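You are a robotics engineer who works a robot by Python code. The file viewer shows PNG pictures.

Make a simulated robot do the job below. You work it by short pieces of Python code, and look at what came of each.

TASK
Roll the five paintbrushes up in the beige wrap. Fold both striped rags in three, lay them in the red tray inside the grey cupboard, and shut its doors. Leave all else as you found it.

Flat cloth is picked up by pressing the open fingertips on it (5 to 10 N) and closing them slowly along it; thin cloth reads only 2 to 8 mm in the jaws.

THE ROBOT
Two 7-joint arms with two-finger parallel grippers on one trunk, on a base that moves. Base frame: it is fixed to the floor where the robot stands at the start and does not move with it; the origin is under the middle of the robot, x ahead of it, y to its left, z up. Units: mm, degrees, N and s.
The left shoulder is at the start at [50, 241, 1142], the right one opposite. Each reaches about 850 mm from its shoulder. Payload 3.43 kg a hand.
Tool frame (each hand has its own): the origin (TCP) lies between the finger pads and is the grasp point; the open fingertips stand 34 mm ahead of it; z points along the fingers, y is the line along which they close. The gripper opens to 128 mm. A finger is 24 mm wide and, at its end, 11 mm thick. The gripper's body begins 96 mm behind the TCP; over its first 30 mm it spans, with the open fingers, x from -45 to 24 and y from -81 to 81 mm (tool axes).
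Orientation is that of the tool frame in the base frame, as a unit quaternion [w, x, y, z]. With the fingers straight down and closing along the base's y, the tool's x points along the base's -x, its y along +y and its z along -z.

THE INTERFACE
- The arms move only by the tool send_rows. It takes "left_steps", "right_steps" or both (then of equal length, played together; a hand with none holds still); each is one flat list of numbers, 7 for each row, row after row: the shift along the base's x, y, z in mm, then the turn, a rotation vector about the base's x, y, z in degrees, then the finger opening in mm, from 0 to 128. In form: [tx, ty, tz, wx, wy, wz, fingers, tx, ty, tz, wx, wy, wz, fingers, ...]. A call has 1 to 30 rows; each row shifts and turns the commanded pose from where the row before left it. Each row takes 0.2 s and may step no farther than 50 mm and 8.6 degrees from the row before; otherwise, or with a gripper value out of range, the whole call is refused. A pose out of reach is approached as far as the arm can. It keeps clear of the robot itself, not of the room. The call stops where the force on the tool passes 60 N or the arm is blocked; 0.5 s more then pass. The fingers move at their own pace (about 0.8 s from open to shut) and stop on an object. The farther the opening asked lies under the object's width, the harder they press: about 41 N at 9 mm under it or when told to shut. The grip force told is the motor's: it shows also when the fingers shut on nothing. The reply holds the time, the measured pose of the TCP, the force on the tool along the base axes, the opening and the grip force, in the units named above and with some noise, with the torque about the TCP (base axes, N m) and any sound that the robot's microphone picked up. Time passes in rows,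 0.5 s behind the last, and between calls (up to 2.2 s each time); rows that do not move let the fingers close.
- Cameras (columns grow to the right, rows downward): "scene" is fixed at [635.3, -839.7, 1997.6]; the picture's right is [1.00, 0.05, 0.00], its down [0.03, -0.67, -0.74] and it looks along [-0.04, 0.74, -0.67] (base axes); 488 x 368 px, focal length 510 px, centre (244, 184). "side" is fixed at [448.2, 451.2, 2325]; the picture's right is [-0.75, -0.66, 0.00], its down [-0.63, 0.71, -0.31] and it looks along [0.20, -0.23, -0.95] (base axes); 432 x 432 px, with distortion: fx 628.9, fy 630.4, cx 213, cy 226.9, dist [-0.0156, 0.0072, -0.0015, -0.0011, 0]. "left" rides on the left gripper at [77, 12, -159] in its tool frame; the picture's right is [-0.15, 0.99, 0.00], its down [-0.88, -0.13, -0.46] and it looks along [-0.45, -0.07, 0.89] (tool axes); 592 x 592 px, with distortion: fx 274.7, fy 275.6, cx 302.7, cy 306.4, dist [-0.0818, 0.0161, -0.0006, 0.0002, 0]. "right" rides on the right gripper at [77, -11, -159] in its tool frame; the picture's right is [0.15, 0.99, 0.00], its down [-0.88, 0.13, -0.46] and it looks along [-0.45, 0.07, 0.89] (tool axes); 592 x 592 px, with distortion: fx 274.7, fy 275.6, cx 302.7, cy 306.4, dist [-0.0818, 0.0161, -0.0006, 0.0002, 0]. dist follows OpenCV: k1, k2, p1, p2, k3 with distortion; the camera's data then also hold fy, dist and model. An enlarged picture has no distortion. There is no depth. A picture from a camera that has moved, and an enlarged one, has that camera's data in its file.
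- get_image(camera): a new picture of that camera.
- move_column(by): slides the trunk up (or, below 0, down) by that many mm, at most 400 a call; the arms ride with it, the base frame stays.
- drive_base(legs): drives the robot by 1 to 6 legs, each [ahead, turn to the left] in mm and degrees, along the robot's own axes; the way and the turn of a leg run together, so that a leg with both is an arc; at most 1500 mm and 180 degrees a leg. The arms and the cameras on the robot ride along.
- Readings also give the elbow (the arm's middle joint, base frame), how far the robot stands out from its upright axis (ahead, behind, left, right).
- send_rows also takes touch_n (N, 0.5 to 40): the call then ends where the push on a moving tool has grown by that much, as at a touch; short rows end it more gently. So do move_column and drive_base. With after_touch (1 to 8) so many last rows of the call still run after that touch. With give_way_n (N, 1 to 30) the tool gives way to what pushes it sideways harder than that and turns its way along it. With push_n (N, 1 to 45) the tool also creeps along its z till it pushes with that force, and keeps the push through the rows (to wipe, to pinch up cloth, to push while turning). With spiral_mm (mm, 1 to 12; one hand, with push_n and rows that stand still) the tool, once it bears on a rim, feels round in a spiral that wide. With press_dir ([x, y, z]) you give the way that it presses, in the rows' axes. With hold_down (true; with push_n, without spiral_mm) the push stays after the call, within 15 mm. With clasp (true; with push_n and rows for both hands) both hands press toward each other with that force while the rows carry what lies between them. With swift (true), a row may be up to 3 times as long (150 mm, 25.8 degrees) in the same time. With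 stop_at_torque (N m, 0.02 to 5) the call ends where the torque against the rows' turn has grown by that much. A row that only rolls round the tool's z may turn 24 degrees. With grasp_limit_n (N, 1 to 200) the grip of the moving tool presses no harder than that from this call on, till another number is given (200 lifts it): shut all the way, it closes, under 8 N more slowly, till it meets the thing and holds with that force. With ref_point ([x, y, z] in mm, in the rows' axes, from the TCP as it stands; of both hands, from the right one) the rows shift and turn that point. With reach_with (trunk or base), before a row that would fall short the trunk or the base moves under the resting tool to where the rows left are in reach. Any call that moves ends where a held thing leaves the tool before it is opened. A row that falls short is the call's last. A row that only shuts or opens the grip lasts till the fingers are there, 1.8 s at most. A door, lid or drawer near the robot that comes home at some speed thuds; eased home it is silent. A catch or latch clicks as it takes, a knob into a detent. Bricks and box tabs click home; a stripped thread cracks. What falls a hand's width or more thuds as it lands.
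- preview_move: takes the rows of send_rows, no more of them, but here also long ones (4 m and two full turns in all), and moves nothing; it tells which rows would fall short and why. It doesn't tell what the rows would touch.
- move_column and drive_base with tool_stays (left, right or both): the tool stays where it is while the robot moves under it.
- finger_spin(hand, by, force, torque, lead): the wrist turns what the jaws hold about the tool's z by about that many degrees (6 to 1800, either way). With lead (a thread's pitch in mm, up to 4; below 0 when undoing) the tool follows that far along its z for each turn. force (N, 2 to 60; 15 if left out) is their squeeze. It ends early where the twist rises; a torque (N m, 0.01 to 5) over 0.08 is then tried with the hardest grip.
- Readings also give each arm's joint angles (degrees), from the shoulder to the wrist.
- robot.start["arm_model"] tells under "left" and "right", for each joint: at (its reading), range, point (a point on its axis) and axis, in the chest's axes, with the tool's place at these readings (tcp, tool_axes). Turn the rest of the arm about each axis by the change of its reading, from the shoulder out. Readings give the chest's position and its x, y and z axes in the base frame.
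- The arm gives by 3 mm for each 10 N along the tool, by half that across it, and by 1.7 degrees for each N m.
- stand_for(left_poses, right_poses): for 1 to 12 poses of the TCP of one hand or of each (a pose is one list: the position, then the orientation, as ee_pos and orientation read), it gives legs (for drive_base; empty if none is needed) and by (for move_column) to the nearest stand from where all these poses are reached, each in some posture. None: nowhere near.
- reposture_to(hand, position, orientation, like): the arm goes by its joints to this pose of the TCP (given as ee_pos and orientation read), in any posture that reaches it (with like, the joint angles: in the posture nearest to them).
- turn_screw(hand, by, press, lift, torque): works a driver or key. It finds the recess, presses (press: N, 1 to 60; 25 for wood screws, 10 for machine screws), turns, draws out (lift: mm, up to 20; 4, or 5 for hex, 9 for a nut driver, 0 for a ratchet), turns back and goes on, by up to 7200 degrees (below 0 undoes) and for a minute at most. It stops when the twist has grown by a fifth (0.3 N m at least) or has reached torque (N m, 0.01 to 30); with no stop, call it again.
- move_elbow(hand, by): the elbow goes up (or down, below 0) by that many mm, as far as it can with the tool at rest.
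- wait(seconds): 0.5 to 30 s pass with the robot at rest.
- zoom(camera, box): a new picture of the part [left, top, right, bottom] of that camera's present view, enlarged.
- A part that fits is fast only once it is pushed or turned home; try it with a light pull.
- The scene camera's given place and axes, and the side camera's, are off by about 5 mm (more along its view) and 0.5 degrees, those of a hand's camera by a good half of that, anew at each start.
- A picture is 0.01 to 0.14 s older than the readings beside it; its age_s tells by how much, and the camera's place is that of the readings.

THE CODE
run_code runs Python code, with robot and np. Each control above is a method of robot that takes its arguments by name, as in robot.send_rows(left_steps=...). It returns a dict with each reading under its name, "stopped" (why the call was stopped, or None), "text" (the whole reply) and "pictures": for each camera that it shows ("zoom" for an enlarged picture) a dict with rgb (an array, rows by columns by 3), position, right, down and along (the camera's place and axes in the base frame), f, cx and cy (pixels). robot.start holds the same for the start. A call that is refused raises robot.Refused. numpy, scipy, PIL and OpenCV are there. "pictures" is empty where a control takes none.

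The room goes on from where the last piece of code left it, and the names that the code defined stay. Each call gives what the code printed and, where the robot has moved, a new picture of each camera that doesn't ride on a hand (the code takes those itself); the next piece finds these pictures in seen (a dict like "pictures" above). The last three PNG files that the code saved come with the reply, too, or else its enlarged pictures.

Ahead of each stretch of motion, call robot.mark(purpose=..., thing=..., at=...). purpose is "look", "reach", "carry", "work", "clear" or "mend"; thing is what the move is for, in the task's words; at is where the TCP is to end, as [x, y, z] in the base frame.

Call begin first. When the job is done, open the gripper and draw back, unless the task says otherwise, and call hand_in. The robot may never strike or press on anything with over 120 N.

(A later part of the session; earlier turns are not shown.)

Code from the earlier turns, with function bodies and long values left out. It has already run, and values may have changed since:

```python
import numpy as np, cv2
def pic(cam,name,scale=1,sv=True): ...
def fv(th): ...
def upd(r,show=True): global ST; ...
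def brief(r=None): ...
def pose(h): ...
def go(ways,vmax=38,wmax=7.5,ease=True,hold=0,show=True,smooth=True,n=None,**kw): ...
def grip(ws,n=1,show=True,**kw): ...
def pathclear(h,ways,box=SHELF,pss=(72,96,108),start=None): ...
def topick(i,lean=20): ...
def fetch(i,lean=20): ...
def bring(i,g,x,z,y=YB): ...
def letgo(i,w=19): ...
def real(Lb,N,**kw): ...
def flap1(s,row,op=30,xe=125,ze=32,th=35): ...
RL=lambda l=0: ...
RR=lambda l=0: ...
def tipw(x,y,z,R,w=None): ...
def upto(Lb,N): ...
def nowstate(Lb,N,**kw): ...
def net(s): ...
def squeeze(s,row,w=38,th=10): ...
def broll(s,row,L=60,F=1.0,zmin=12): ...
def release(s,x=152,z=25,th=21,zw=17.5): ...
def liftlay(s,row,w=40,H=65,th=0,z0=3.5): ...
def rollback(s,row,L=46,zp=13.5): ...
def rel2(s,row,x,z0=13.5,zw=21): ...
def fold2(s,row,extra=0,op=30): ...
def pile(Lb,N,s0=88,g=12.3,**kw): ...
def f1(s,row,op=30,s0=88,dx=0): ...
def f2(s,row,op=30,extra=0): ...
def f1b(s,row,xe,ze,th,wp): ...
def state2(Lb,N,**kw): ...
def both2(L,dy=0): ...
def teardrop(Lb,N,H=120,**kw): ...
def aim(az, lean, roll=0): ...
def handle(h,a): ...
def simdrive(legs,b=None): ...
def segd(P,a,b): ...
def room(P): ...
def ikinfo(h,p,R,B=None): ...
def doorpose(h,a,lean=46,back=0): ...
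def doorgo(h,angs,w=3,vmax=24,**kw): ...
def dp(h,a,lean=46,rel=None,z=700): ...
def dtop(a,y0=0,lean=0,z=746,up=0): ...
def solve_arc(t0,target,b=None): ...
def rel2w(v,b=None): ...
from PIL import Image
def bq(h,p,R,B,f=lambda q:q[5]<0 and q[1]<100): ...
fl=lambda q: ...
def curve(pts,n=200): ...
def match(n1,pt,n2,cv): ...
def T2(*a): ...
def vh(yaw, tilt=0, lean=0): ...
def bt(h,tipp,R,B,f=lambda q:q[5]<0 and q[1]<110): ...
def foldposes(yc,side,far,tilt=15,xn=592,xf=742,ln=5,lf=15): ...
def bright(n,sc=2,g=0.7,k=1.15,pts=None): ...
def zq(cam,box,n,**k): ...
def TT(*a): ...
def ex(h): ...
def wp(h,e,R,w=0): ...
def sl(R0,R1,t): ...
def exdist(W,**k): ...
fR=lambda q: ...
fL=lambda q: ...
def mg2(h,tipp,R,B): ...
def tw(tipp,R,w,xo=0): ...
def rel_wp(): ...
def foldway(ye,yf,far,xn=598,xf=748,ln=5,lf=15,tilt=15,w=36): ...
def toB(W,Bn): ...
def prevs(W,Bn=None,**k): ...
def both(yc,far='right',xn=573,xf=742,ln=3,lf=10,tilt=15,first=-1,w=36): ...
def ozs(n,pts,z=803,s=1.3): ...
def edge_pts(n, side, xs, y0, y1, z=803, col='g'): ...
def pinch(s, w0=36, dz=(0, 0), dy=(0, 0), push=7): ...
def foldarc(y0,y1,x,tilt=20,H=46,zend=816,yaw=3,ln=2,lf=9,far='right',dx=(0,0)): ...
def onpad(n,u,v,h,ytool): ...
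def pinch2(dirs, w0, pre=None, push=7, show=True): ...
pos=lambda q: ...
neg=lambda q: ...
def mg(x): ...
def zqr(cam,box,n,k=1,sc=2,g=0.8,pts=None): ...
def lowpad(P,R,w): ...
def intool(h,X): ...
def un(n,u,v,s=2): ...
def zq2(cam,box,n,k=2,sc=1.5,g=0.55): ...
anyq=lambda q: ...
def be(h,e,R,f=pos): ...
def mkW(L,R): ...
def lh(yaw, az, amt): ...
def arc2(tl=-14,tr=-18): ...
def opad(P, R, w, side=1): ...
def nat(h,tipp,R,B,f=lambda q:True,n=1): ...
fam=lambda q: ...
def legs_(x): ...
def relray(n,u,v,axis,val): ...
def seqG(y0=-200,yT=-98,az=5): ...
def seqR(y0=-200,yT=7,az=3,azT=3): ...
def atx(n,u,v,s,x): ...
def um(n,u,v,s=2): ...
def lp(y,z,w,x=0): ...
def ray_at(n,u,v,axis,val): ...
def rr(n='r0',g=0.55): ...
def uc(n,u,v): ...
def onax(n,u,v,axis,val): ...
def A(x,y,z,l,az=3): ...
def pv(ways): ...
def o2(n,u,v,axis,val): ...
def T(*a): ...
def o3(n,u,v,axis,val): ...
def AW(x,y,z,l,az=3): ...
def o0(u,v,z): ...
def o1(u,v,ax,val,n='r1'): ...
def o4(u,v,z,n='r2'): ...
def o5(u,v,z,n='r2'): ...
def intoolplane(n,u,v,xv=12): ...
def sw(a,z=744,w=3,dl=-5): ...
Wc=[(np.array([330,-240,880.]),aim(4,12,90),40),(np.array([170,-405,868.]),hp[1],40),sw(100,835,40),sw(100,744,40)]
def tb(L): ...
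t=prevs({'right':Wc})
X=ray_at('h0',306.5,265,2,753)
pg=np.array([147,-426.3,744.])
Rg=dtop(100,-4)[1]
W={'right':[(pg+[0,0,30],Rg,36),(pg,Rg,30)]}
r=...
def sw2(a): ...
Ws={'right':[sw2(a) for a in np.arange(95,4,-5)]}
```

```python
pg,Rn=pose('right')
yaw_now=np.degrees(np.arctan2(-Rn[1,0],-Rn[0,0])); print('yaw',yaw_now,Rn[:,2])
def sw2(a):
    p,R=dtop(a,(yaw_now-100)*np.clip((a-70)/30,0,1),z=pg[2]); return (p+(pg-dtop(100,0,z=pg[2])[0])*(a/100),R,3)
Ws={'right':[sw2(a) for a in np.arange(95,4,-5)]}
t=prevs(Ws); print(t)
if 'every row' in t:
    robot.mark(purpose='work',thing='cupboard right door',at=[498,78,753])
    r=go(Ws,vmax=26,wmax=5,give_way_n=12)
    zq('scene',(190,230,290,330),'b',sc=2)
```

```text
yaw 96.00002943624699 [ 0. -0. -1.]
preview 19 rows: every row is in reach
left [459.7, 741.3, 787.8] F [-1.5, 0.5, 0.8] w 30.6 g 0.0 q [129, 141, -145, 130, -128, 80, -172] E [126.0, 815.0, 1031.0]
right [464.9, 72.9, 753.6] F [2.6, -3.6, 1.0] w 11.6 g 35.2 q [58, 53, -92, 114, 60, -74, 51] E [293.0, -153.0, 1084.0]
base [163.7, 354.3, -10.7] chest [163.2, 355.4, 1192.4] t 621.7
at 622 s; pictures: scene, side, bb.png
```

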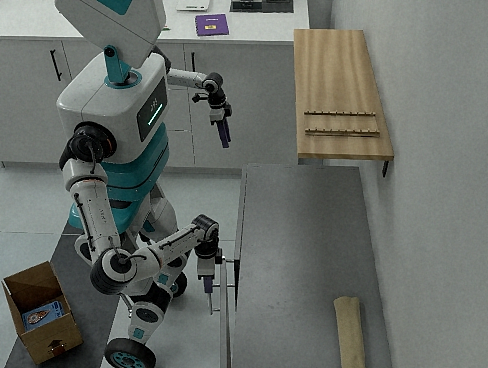

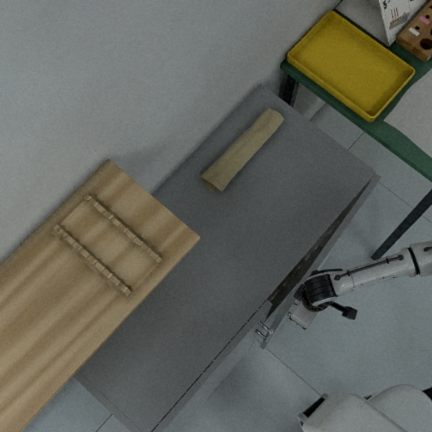

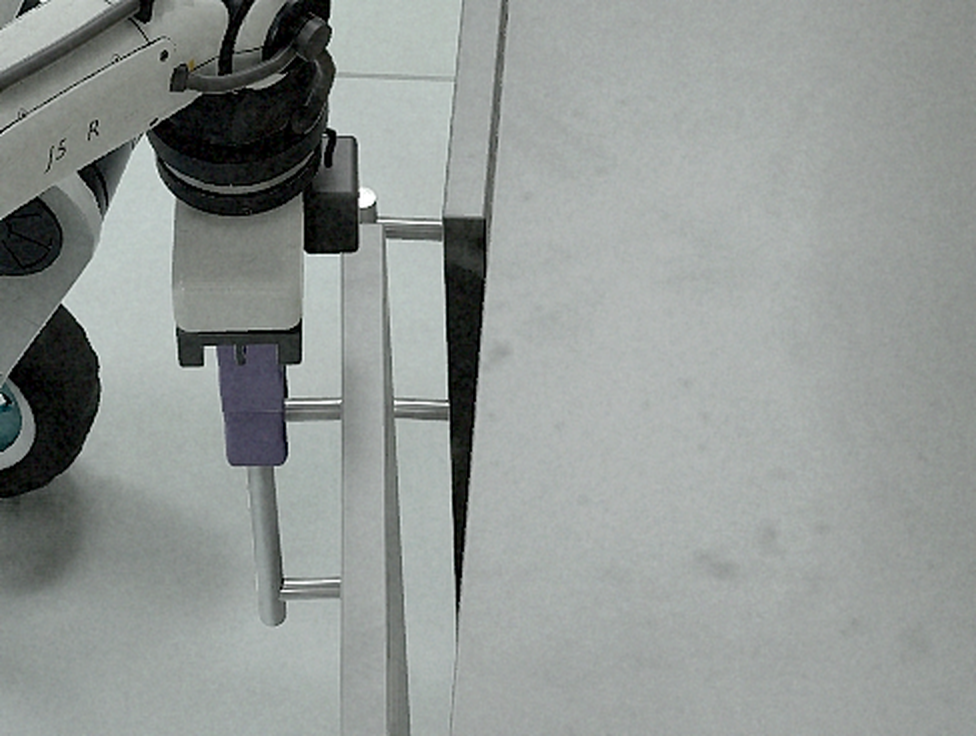

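```python
pn,Rn=pose('right')
off=pn-dtop(4.8,0,z=pn[2])[0]; off[0]=0; print(off)
Wh={'right':[(dtop(a,0,z=pn[2])[0]+off,dtop(max(a,0),0)[1],3) for a in (3,1.5,0,-0.7)]}
t=prevs(Wh); print(t)
if 'every row' in t:
    r=go(Wh,vmax=4.5,wmax=2,touch_n=9)
    print(r['stopped'],r.get('heard'))
    zq('scene',(190,230,290,330),'b',sc=2)
    zq('side',(230,250,330,350),'c',sc=2)
```

```text
[ 0.  -0.2  0. ]
preview 3 rows: every row is in reach
left [459.4, 741.3, 788.0] F [-1.6, 0.5, 0.9] w 30.6 g 0.1 q [129, 141, -145, 130, -128, 80, -172] E [126.0, 815.0, 1031.0]
right [500.3, 77.7, 753.6] F [-3.4, -3.6, 3.4] w 11.6 g 36.3 q [59, 48, -90, 108, 62, -75, 53] E [313.0, -140.0, 1077.0]
base [163.6, 354.3, -10.7] chest [162.5, 355.5, 1192.5] t 623.9
None click
at 624 s; pictures: scene, side, bb.png, cb.png
```

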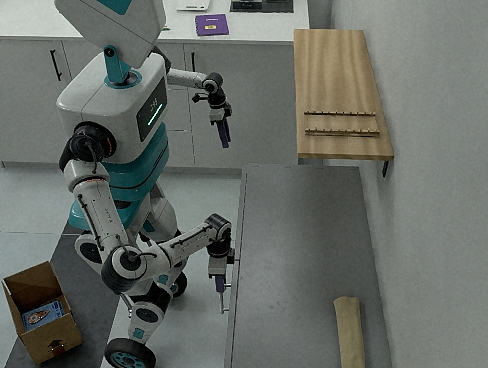

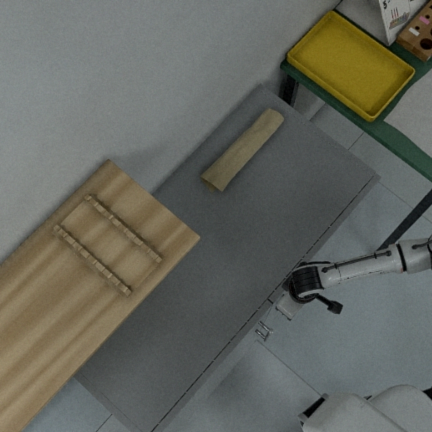

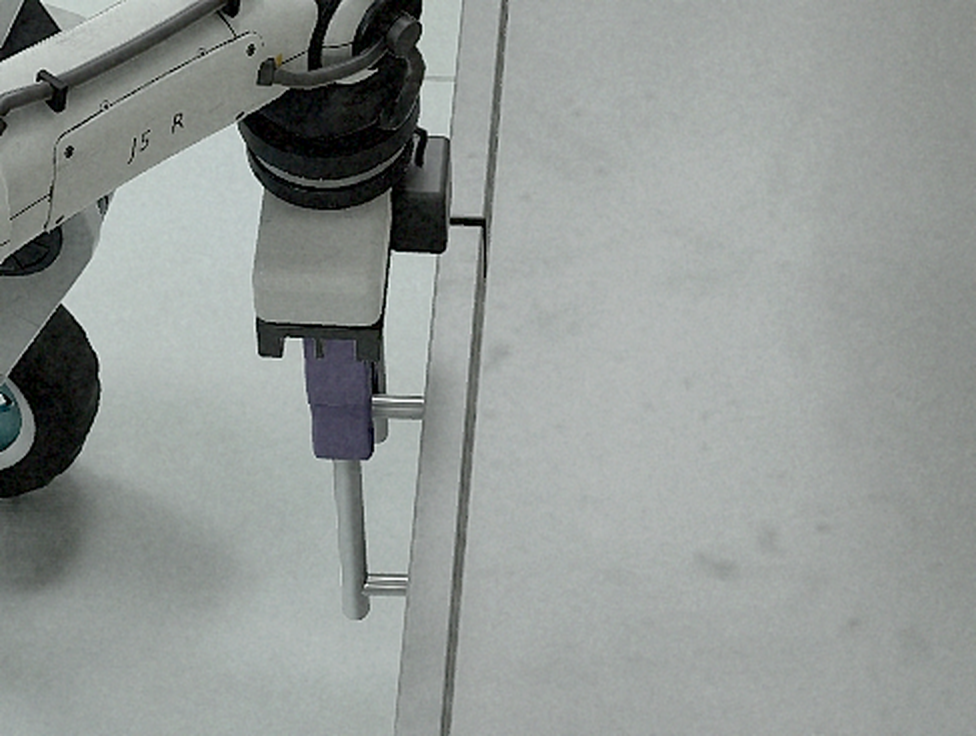

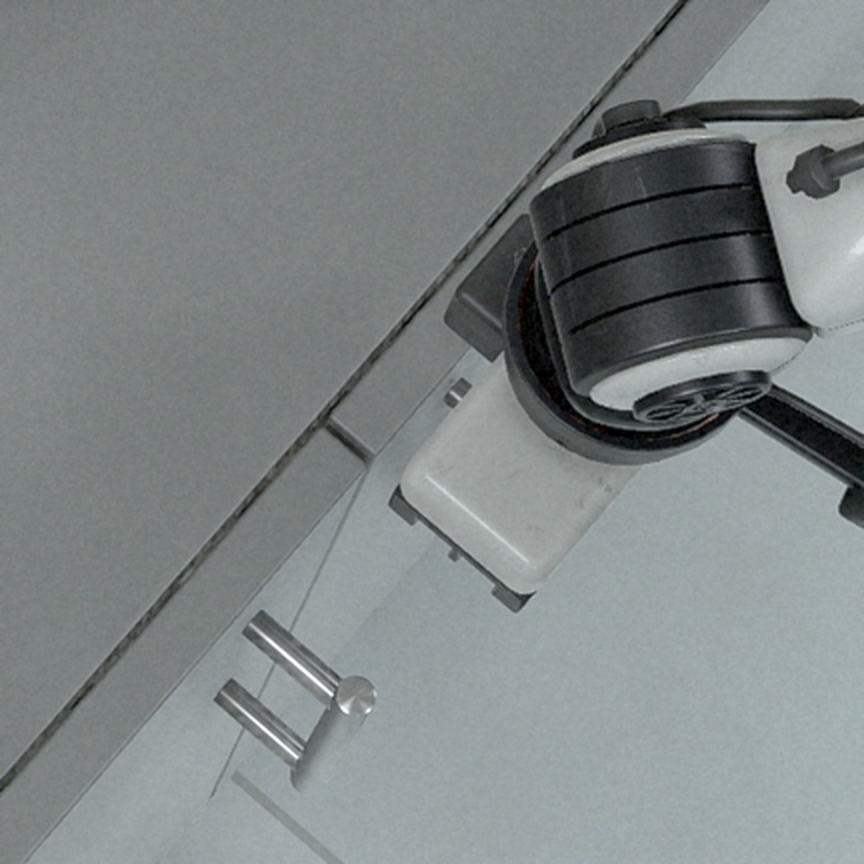

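```python
pn,Rn=pose('right')
W={'right':[(pn+[-4,0,50],Rn,50),(np.array([455,20,860.]),Rn,60),(np.array([410,-70,890.]),Rn,70)]}
t=prevs(W); print(t)
robot.mark(purpose='clear',thing='cupboard right door handle',at=[410,-70,890])
if 'every row' in t:
    r=grip({'right':44},n=1,show=False)
    r=go(W,vmax=32,wmax=6)
    zq('scene',(190,230,290,330),'b',sc=2)
    zq('side',(190,95,300,205),'c',sc=2)
    zq('side',(230,260,330,360),'d',sc=2)
```

```text
preview 8 rows: every row is in reach
left [459.4, 741.4, 787.8] F [-1.8, 0.9, 0.8] w 30.6 g 0.1 q [129, 141, -145, 130, -128, 80, -172] E [126.0, 815.0, 1031.0]
right [412.4, -69.7, 889.6] F [0.6, 2.0, -0.3] w 68.7 g 0.1 q [65, 87, -79, 127, 81, -79, 30] E [142.0, -200.0, 1182.0]
base [163.7, 354.3, -10.7] chest [162.8, 355.6, 1192.5] t 627.6
at 628 s; pictures: scene, side, bb.png, cb.png, db.png
```

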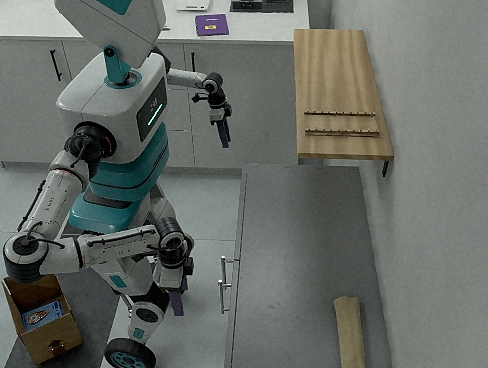

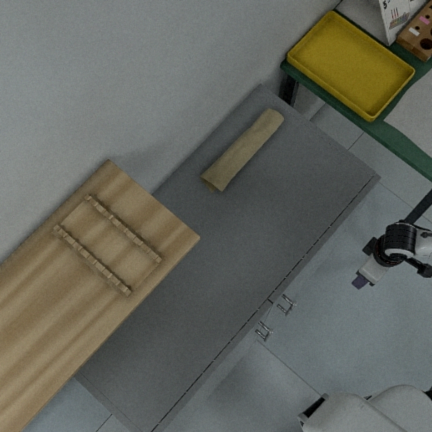

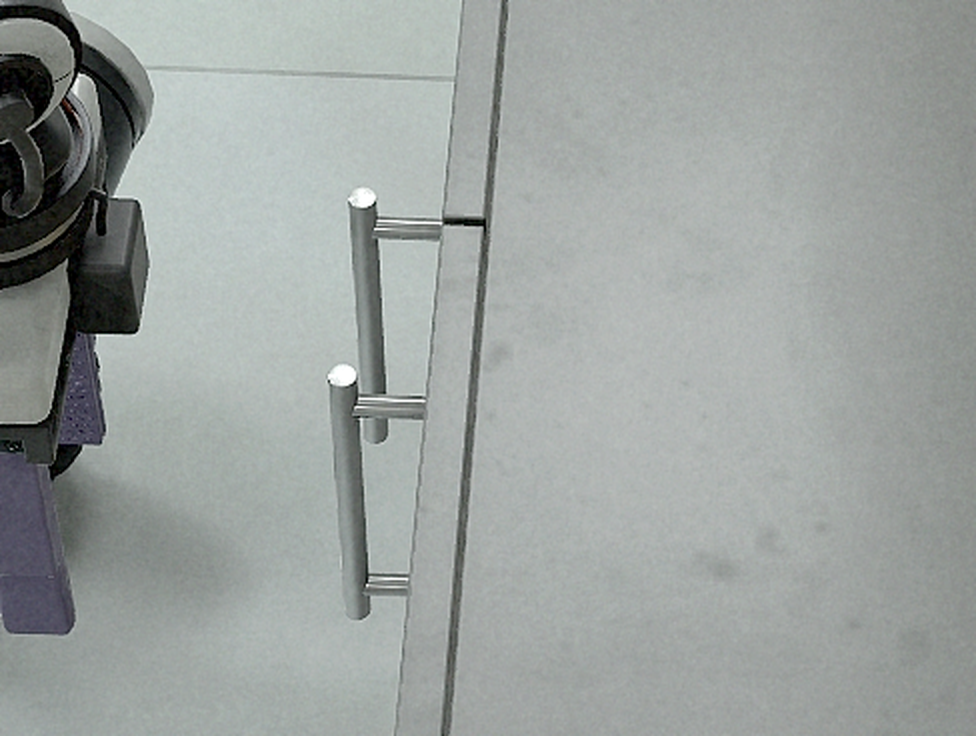

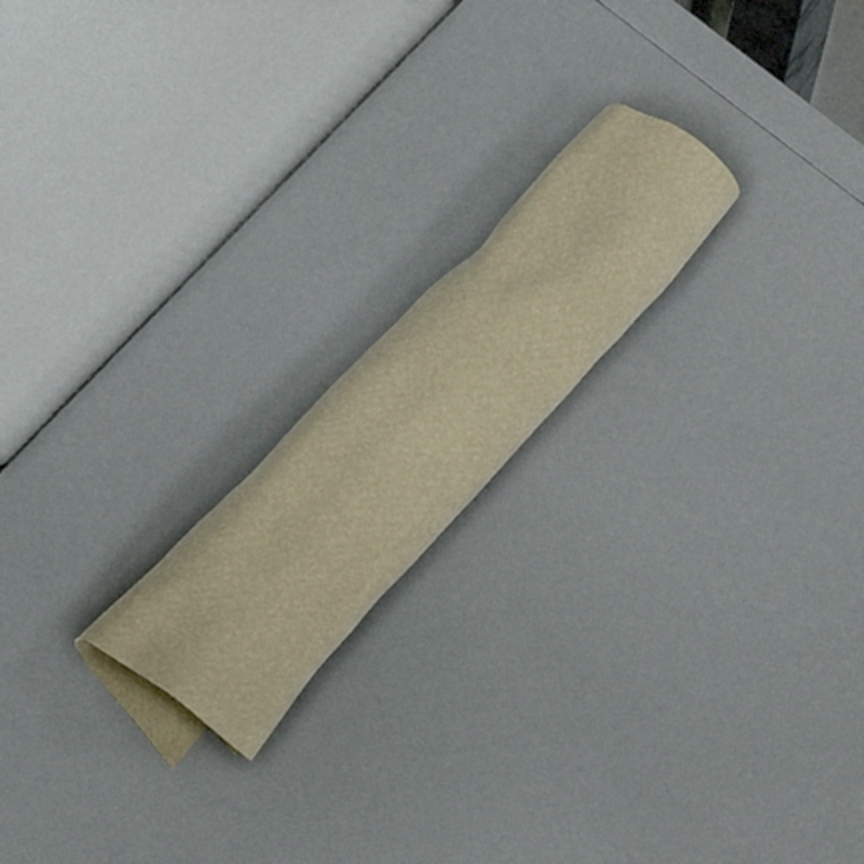

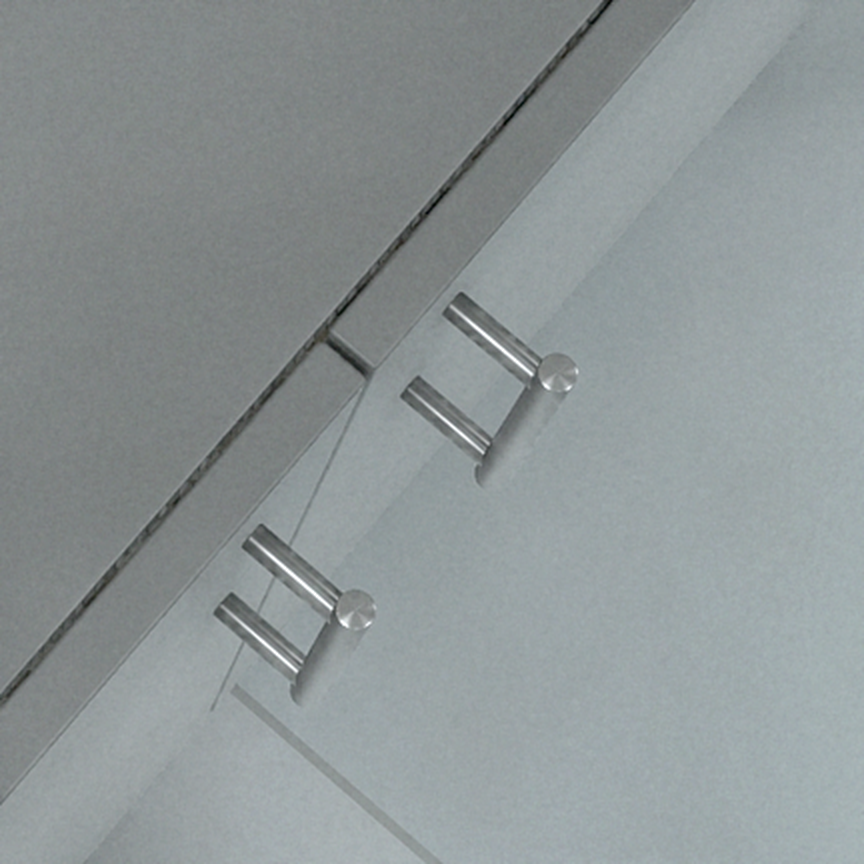

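```python
for cam in ('scene','side'):
    a=robot.start['pictures'][cam]['rgb']; b=robot.get_image(camera=cam)['pictures'][cam]['rgb']
    im=Image.fromarray(np.hstack([a,b]).astype(np.uint8)); im.resize((int(im.width*1.6),int(im.height*1.6)),Image.LANCZOS).save(cam+'_cmp.png')
```

```text
at 628 s; pictures: scene_cmp.png, side_cmp.png
```

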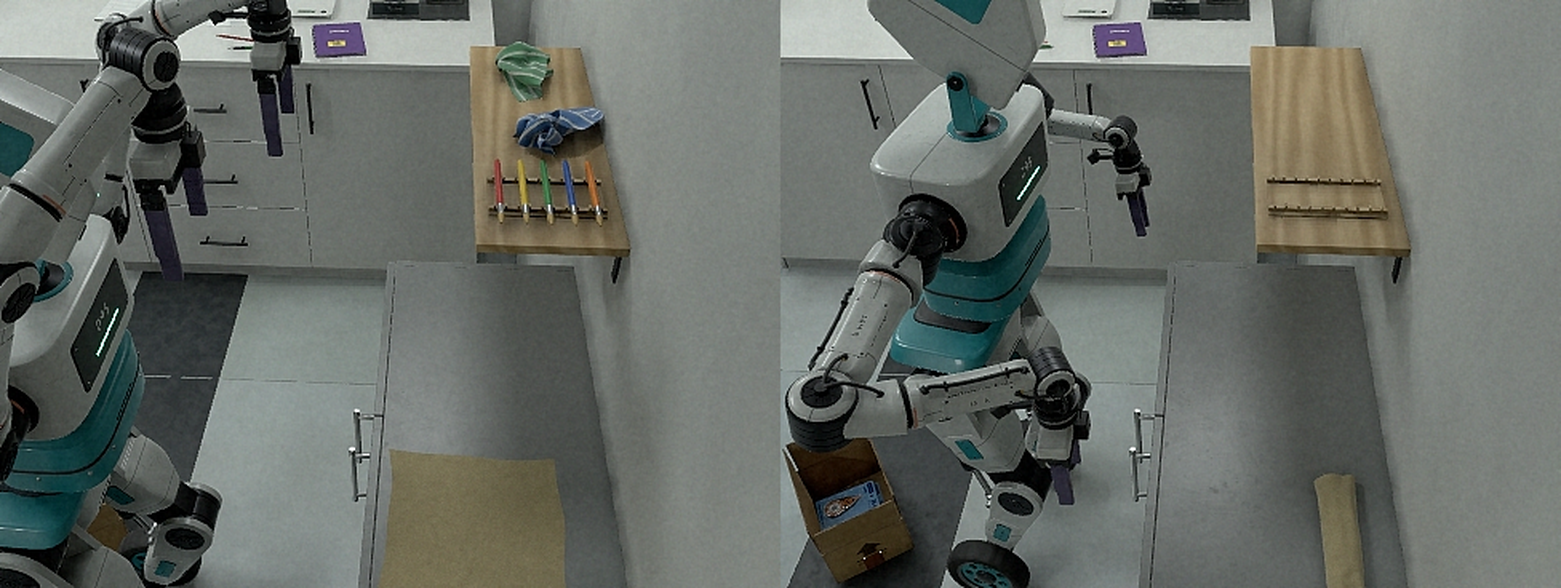

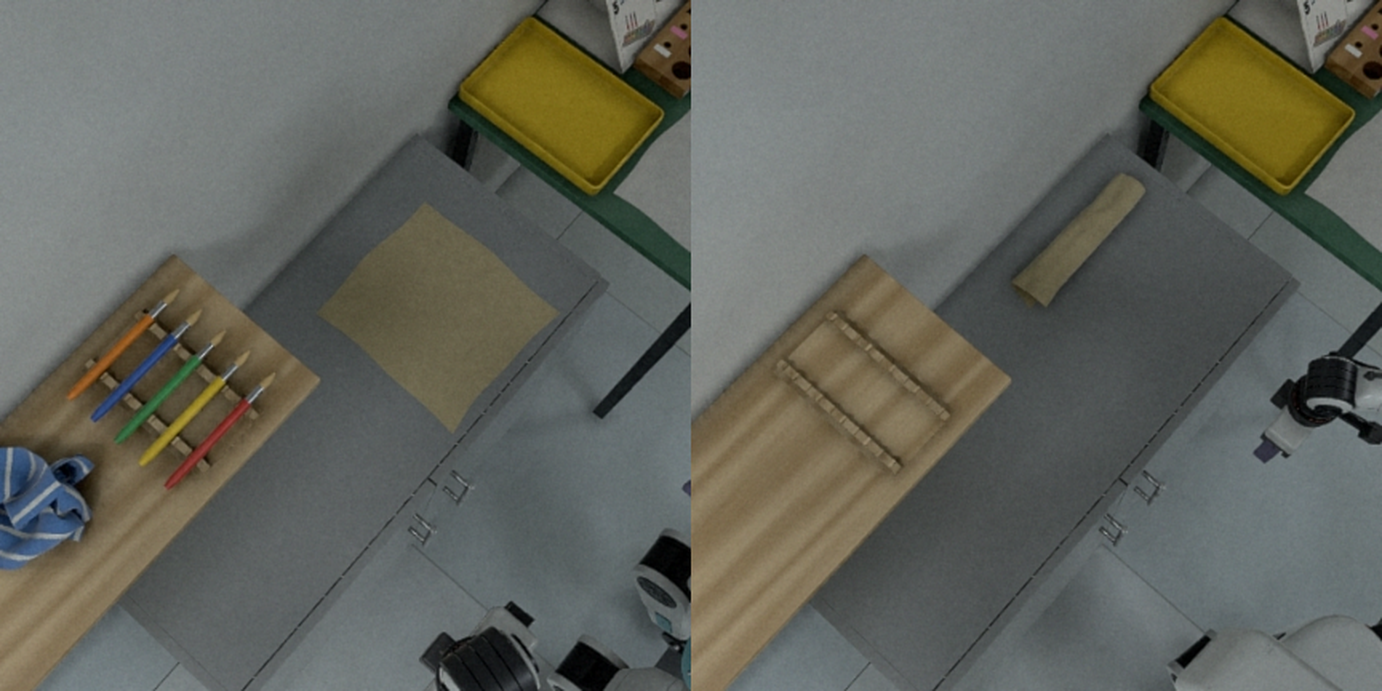

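Request:
hand_in()

```text
Handed in.
```

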